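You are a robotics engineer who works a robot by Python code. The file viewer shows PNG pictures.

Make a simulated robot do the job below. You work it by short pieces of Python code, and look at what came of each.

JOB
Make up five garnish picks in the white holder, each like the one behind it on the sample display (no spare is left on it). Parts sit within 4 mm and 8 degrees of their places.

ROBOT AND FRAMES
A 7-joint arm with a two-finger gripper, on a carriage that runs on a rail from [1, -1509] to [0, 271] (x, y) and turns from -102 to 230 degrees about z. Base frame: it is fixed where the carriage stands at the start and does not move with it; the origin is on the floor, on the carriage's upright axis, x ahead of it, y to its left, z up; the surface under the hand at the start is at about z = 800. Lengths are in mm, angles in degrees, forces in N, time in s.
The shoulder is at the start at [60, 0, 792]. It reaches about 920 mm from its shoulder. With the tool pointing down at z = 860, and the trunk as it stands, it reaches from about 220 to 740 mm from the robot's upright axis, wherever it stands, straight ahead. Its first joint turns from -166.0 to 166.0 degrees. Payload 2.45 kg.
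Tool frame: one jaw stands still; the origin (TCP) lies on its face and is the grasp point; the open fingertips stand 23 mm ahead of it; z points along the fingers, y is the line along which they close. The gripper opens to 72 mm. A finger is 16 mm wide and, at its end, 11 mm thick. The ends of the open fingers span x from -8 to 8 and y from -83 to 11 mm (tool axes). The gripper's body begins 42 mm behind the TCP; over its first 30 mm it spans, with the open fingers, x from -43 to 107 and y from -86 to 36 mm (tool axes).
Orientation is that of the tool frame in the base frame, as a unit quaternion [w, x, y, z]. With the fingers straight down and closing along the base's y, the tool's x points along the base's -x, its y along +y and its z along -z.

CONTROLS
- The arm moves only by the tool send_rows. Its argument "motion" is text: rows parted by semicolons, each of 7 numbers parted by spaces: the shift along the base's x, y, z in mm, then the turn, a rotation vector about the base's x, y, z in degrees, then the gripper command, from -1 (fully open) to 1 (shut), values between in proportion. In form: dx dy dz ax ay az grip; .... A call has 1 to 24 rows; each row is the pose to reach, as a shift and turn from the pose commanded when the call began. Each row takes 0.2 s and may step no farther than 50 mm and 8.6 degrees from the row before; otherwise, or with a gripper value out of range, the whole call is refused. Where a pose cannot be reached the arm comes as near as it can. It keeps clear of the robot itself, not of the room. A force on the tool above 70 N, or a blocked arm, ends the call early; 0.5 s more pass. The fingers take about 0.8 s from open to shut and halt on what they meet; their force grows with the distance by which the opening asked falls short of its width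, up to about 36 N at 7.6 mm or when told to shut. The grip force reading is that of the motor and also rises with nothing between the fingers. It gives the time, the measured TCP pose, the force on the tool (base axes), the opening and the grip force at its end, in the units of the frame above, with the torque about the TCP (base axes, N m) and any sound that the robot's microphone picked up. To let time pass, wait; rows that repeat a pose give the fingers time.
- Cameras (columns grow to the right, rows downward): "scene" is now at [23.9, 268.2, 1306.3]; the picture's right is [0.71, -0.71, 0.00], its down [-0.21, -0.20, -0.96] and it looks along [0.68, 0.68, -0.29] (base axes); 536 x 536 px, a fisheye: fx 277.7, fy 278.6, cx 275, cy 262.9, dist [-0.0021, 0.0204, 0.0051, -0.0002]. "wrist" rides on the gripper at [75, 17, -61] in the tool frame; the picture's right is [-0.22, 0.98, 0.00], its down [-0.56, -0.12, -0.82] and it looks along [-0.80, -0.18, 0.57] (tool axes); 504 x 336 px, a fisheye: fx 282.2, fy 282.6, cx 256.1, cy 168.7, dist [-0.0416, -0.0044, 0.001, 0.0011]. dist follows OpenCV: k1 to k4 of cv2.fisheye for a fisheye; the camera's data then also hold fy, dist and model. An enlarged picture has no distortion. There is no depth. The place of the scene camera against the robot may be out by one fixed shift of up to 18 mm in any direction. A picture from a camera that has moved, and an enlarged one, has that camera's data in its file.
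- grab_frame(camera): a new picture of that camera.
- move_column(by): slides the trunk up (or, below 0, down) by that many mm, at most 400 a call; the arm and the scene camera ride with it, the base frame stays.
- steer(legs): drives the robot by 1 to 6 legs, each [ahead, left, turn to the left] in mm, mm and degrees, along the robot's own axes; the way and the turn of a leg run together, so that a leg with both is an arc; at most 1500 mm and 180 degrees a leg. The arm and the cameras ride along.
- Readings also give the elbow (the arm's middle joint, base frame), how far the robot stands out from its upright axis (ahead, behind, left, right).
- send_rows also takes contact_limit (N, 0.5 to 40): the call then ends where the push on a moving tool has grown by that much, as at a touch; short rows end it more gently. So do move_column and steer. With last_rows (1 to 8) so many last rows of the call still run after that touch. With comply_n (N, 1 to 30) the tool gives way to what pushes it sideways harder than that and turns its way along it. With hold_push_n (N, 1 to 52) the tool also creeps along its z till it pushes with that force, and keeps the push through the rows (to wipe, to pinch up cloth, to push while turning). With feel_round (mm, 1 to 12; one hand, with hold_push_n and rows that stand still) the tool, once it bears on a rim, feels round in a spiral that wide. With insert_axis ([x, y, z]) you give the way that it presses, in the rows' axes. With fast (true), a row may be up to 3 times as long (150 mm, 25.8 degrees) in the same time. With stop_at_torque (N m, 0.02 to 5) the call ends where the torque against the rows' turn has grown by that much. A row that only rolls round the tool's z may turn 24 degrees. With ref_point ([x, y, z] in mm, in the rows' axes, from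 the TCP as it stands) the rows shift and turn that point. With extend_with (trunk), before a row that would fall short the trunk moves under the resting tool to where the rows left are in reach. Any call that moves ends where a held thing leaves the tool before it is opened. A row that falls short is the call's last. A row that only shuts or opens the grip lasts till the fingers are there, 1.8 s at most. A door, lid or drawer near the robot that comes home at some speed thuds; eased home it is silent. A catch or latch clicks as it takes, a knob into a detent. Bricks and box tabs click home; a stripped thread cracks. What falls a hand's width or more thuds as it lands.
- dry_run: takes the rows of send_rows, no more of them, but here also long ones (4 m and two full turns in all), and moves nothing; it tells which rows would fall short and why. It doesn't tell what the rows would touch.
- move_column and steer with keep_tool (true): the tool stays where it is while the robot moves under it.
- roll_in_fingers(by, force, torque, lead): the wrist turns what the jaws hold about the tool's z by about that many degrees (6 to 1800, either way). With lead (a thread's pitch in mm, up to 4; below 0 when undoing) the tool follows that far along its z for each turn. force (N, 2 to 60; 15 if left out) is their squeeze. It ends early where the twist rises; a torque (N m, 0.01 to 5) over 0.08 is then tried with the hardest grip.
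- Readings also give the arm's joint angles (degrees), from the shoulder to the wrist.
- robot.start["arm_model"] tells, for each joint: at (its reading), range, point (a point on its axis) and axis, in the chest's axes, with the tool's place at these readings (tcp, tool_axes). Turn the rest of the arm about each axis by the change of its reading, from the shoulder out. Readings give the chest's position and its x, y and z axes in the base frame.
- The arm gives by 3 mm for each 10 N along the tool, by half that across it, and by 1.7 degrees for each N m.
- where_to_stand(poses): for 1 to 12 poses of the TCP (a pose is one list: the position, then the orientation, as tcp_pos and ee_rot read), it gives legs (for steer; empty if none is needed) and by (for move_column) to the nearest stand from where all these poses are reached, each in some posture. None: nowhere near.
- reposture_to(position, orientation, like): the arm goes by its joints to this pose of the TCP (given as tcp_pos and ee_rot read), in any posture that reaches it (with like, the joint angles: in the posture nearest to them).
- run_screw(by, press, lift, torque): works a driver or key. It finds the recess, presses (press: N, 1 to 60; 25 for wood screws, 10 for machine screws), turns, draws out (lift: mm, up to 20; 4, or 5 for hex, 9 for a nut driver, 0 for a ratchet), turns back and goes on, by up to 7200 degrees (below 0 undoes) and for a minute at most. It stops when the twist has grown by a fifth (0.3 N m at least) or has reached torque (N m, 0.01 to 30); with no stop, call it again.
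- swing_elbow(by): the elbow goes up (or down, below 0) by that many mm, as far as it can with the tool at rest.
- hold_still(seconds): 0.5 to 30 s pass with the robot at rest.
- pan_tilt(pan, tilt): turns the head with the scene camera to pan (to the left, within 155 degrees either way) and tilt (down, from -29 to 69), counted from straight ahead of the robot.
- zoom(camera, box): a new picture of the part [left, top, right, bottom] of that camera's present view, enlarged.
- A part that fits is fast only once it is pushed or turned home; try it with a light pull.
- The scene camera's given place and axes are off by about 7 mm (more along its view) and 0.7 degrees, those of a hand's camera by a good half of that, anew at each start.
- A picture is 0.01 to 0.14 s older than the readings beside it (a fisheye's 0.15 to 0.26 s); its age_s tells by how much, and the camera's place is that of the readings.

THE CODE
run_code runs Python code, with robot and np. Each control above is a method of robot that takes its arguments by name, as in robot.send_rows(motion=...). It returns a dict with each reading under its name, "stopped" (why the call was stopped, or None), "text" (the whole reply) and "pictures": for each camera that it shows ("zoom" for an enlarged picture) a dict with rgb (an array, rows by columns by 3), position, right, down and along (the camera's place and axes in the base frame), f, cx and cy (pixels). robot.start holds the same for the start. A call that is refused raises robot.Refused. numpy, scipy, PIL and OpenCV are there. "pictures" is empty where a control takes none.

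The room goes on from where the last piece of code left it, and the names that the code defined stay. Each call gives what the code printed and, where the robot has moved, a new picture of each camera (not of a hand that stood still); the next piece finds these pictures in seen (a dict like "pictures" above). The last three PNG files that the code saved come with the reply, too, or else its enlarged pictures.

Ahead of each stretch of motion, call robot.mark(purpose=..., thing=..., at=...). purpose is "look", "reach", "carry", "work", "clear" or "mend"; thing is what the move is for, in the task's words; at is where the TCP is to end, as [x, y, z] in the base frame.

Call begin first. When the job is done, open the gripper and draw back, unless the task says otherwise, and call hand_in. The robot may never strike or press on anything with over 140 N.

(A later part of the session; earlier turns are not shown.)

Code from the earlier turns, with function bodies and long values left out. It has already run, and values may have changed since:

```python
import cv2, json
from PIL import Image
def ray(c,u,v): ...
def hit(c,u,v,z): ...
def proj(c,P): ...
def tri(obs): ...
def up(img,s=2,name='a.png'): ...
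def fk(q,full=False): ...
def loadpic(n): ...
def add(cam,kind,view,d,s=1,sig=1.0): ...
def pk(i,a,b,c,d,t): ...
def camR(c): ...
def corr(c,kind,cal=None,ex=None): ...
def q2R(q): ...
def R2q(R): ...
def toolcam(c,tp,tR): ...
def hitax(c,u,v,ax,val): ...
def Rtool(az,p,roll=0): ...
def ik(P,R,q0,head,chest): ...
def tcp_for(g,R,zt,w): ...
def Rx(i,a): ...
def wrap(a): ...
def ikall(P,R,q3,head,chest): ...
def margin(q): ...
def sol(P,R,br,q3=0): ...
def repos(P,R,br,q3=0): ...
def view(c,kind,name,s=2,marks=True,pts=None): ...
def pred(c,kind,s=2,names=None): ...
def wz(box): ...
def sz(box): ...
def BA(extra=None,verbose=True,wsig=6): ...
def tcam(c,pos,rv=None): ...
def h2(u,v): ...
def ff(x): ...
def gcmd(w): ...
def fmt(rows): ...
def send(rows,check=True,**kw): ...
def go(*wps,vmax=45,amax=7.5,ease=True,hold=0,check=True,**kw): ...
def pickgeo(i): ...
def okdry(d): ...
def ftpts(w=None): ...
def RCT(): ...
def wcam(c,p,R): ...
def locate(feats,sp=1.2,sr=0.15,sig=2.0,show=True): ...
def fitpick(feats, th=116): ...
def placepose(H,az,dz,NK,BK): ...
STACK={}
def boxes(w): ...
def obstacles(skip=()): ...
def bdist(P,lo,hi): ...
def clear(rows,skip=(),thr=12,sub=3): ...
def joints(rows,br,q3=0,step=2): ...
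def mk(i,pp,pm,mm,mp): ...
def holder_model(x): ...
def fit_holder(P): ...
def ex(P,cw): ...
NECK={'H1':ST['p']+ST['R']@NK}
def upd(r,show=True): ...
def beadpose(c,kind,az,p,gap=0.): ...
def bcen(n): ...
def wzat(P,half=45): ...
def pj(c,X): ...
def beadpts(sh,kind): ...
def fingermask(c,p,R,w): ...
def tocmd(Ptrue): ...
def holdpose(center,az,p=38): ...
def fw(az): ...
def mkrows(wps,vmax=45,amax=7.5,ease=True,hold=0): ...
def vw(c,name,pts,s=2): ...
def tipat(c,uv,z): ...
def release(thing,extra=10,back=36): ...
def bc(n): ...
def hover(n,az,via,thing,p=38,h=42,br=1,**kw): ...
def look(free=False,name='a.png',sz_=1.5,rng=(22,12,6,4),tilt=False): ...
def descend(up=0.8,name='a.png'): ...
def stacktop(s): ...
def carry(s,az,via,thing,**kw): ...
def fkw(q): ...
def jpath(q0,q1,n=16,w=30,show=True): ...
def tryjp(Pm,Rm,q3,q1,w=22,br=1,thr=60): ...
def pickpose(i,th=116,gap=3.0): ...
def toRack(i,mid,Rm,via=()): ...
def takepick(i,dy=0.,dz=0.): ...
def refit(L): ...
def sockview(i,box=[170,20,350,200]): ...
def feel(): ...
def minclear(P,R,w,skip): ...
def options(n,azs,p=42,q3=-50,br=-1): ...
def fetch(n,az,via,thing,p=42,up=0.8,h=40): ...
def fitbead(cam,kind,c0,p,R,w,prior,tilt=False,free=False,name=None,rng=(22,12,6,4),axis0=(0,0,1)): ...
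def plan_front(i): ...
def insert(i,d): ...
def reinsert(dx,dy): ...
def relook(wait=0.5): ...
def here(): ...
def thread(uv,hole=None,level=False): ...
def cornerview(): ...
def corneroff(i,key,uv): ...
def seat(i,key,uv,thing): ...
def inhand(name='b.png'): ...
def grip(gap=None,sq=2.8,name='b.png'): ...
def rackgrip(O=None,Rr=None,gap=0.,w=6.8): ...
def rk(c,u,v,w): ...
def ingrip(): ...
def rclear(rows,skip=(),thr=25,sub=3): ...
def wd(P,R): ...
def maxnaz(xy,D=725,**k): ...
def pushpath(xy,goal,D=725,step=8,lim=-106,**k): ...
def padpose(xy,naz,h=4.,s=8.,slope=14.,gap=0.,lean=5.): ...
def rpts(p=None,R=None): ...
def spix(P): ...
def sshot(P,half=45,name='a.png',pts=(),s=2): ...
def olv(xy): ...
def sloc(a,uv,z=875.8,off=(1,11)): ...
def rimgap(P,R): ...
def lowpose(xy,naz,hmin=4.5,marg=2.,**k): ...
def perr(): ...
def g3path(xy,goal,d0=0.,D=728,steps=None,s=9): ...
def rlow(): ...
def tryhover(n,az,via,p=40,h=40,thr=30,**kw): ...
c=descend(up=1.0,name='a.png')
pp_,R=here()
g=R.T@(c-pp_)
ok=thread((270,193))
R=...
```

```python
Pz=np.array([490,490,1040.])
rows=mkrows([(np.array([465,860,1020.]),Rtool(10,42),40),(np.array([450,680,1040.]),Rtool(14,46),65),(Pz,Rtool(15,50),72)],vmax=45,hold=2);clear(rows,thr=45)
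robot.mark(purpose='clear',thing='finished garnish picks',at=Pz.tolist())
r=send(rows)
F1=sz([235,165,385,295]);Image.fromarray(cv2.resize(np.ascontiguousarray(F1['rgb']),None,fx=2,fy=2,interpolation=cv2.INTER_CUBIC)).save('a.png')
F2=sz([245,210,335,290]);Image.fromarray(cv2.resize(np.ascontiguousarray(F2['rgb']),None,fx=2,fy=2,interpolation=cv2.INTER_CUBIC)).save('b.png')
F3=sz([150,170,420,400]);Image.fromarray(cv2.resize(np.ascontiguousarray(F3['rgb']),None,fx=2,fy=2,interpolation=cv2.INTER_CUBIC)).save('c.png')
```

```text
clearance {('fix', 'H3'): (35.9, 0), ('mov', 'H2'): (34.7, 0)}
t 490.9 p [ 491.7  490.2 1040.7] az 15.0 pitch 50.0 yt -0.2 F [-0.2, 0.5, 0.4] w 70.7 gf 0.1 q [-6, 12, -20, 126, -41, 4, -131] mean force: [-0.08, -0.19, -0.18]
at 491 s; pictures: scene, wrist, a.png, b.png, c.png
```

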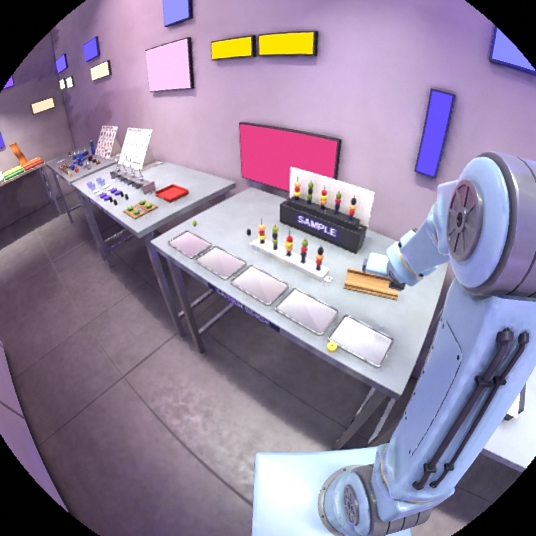

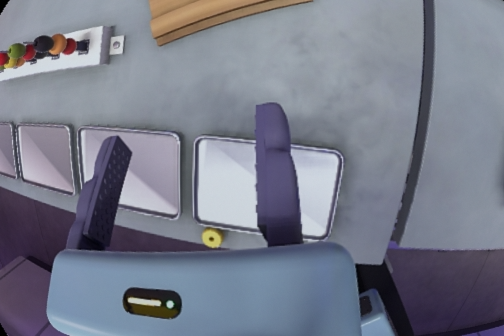

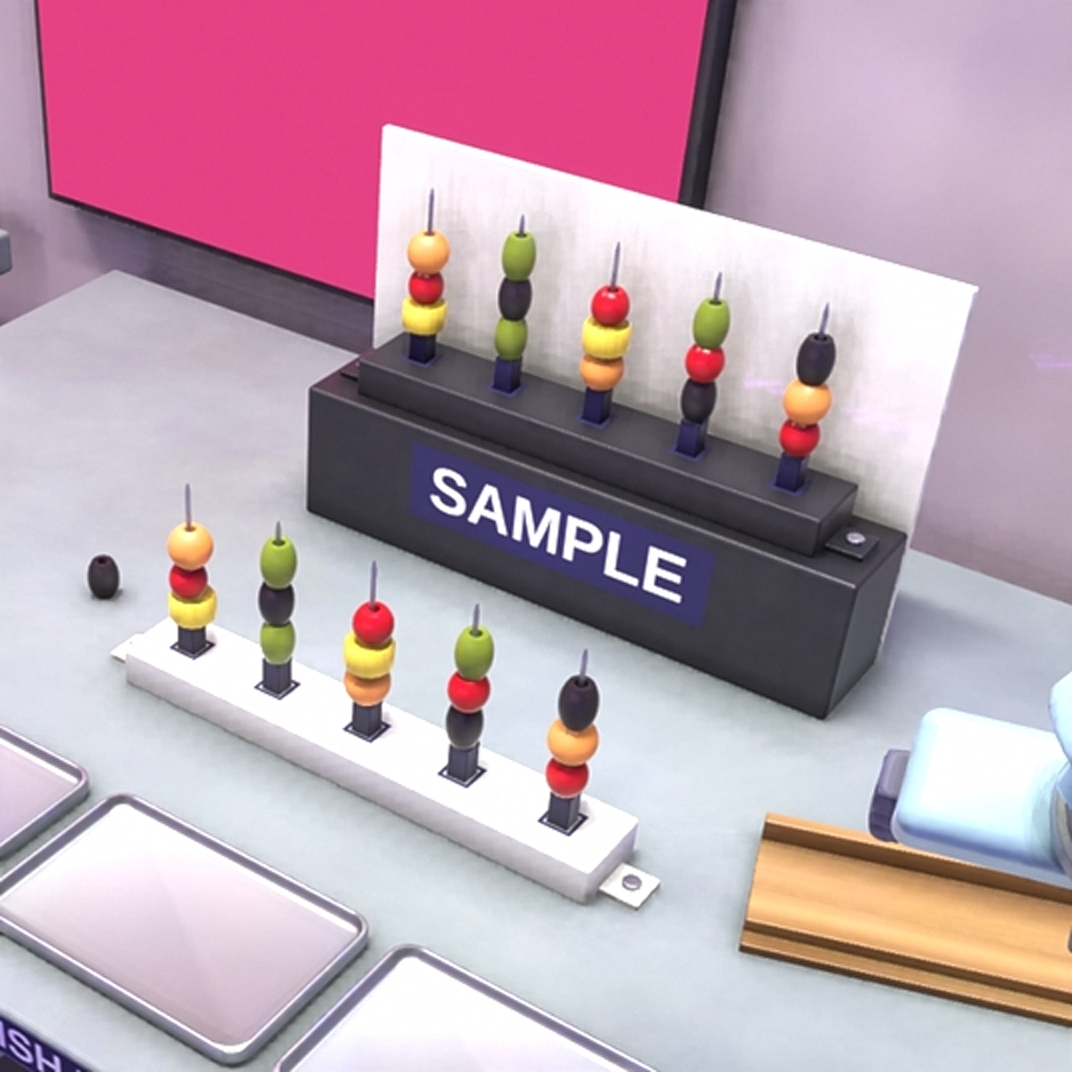

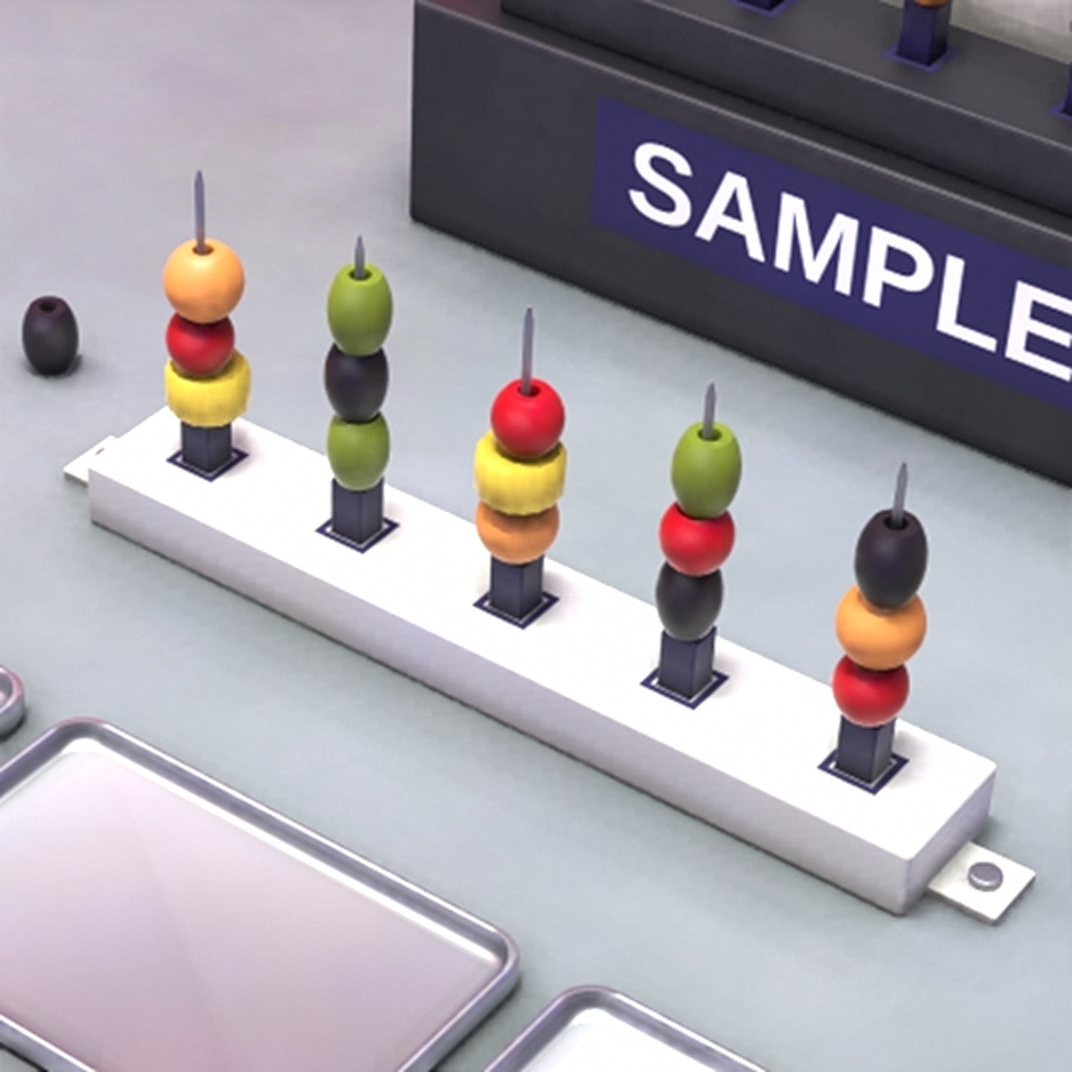

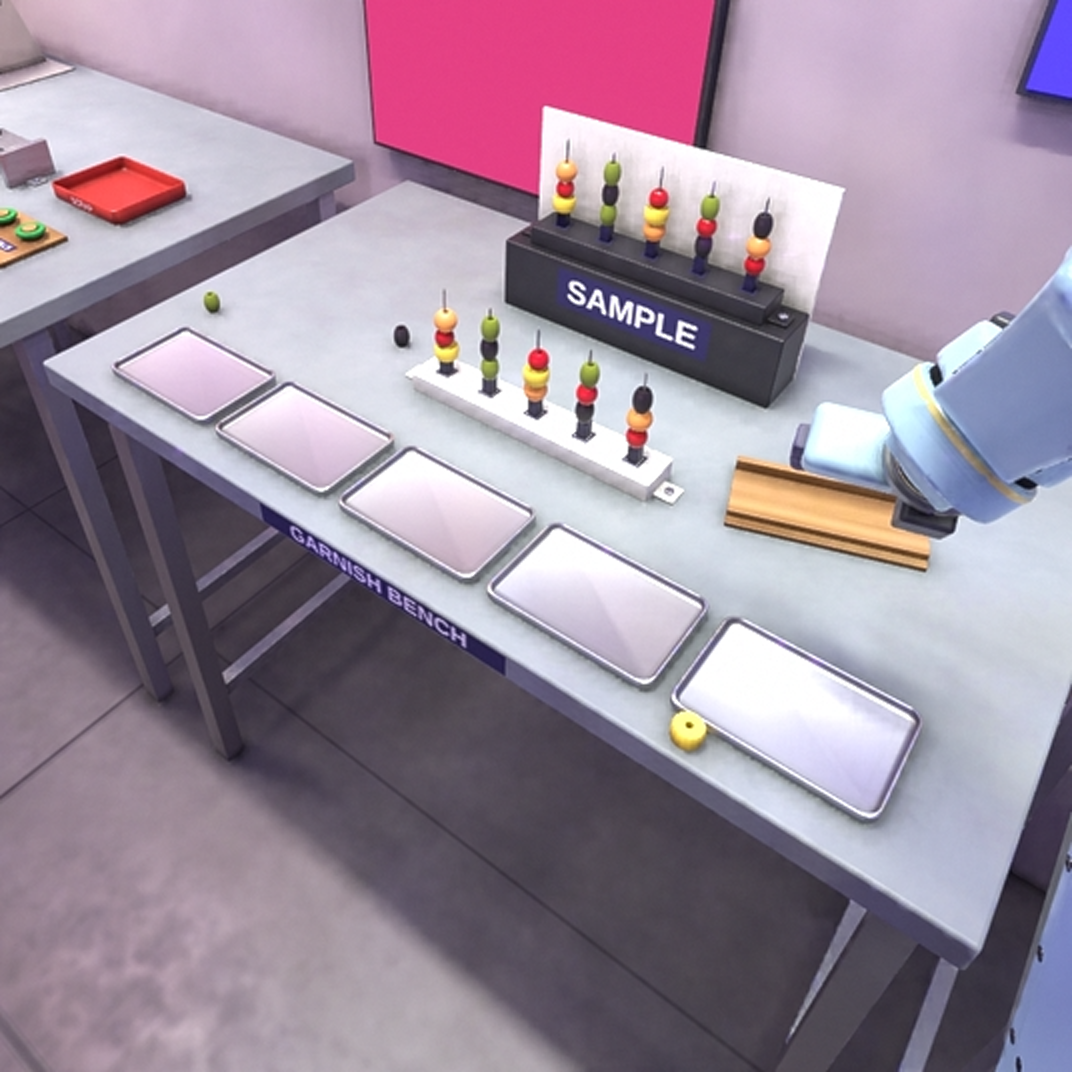

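```python
def onaxis(c,uv,xy):
    d=ray(c,*h2(*uv));p=np.array(c['position']);t=((np.array(xy)-p[:2])@d[:2])/(d[:2]@d[:2]);Q=p+t*d;return Q[2],np.cross(np.r_[d[:2]/np.linalg.norm(d[:2]),0],np.r_[Q[:2]-xy,0])[2]
def meas(a,feet,tops,tips,zf):
    c=corr(a,'s');o=[]
    for f,t,k in zip(feet,tops,tips):
        B=hit(c,*h2(*f),zf);xy=B[:2]+[6,6];zt,lt=onaxis(c,t,xy);zk,lk=onaxis(c,k,xy)
        o.append((round(zt-zf,1),round(zk-zf,1),round(np.degrees(np.arctan2(lk,zk-zf)),1)))
    return np.array(o)
m=meas(F2,[(211,471),(362,540),(522,616),(691,696),(872,781)],[(201,248),(358,272),(525,390),(707,434),(897,519)],[(199,171),(360,236),(528,307),(711,383),(904,463)],874.3)
s=meas(F1,[(425,363),(510,390),(600,420),(693,453),(795,487)],[(429,235),(520,236),(613,290),(715,301),(821,337)],[(431,189),(522,216),(618,243),(719,273),(826,303)],964.)
print('stack top, tip height over socket, lean\nmine\n',m,'\nsample\n',s,'\ndifference\n',m-s)
```

```text
stack top, tip height over socket, lean
mine
 [[ 76.4 103.    0.2]
 [ 90.7 102.8   0.1]
 [ 75.1 102.9   0.5]
 [ 86.  102.8   0.2]
 [ 84.7 102.8   0.4]] 
sample
 [[ 76.2 103.3   0.6]
 [ 90.1 101.7   0.2]
 [ 74.9 101.6   0.1]
 [ 86.1 101.6  -0.4]
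 [ 83.4 101.9   0.3]] 
difference
 [[ 0.2 -0.3 -0.4]
 [ 0.6  1.1 -0.1]
 [ 0.2  1.3  0.4]
 [-0.1  1.2  0.6]
 [ 1.3  0.9  0.1]]
at 491 s; pictures: none, as the robot has not moved
```

Request:
hand_in()

```text
Handed in.
```

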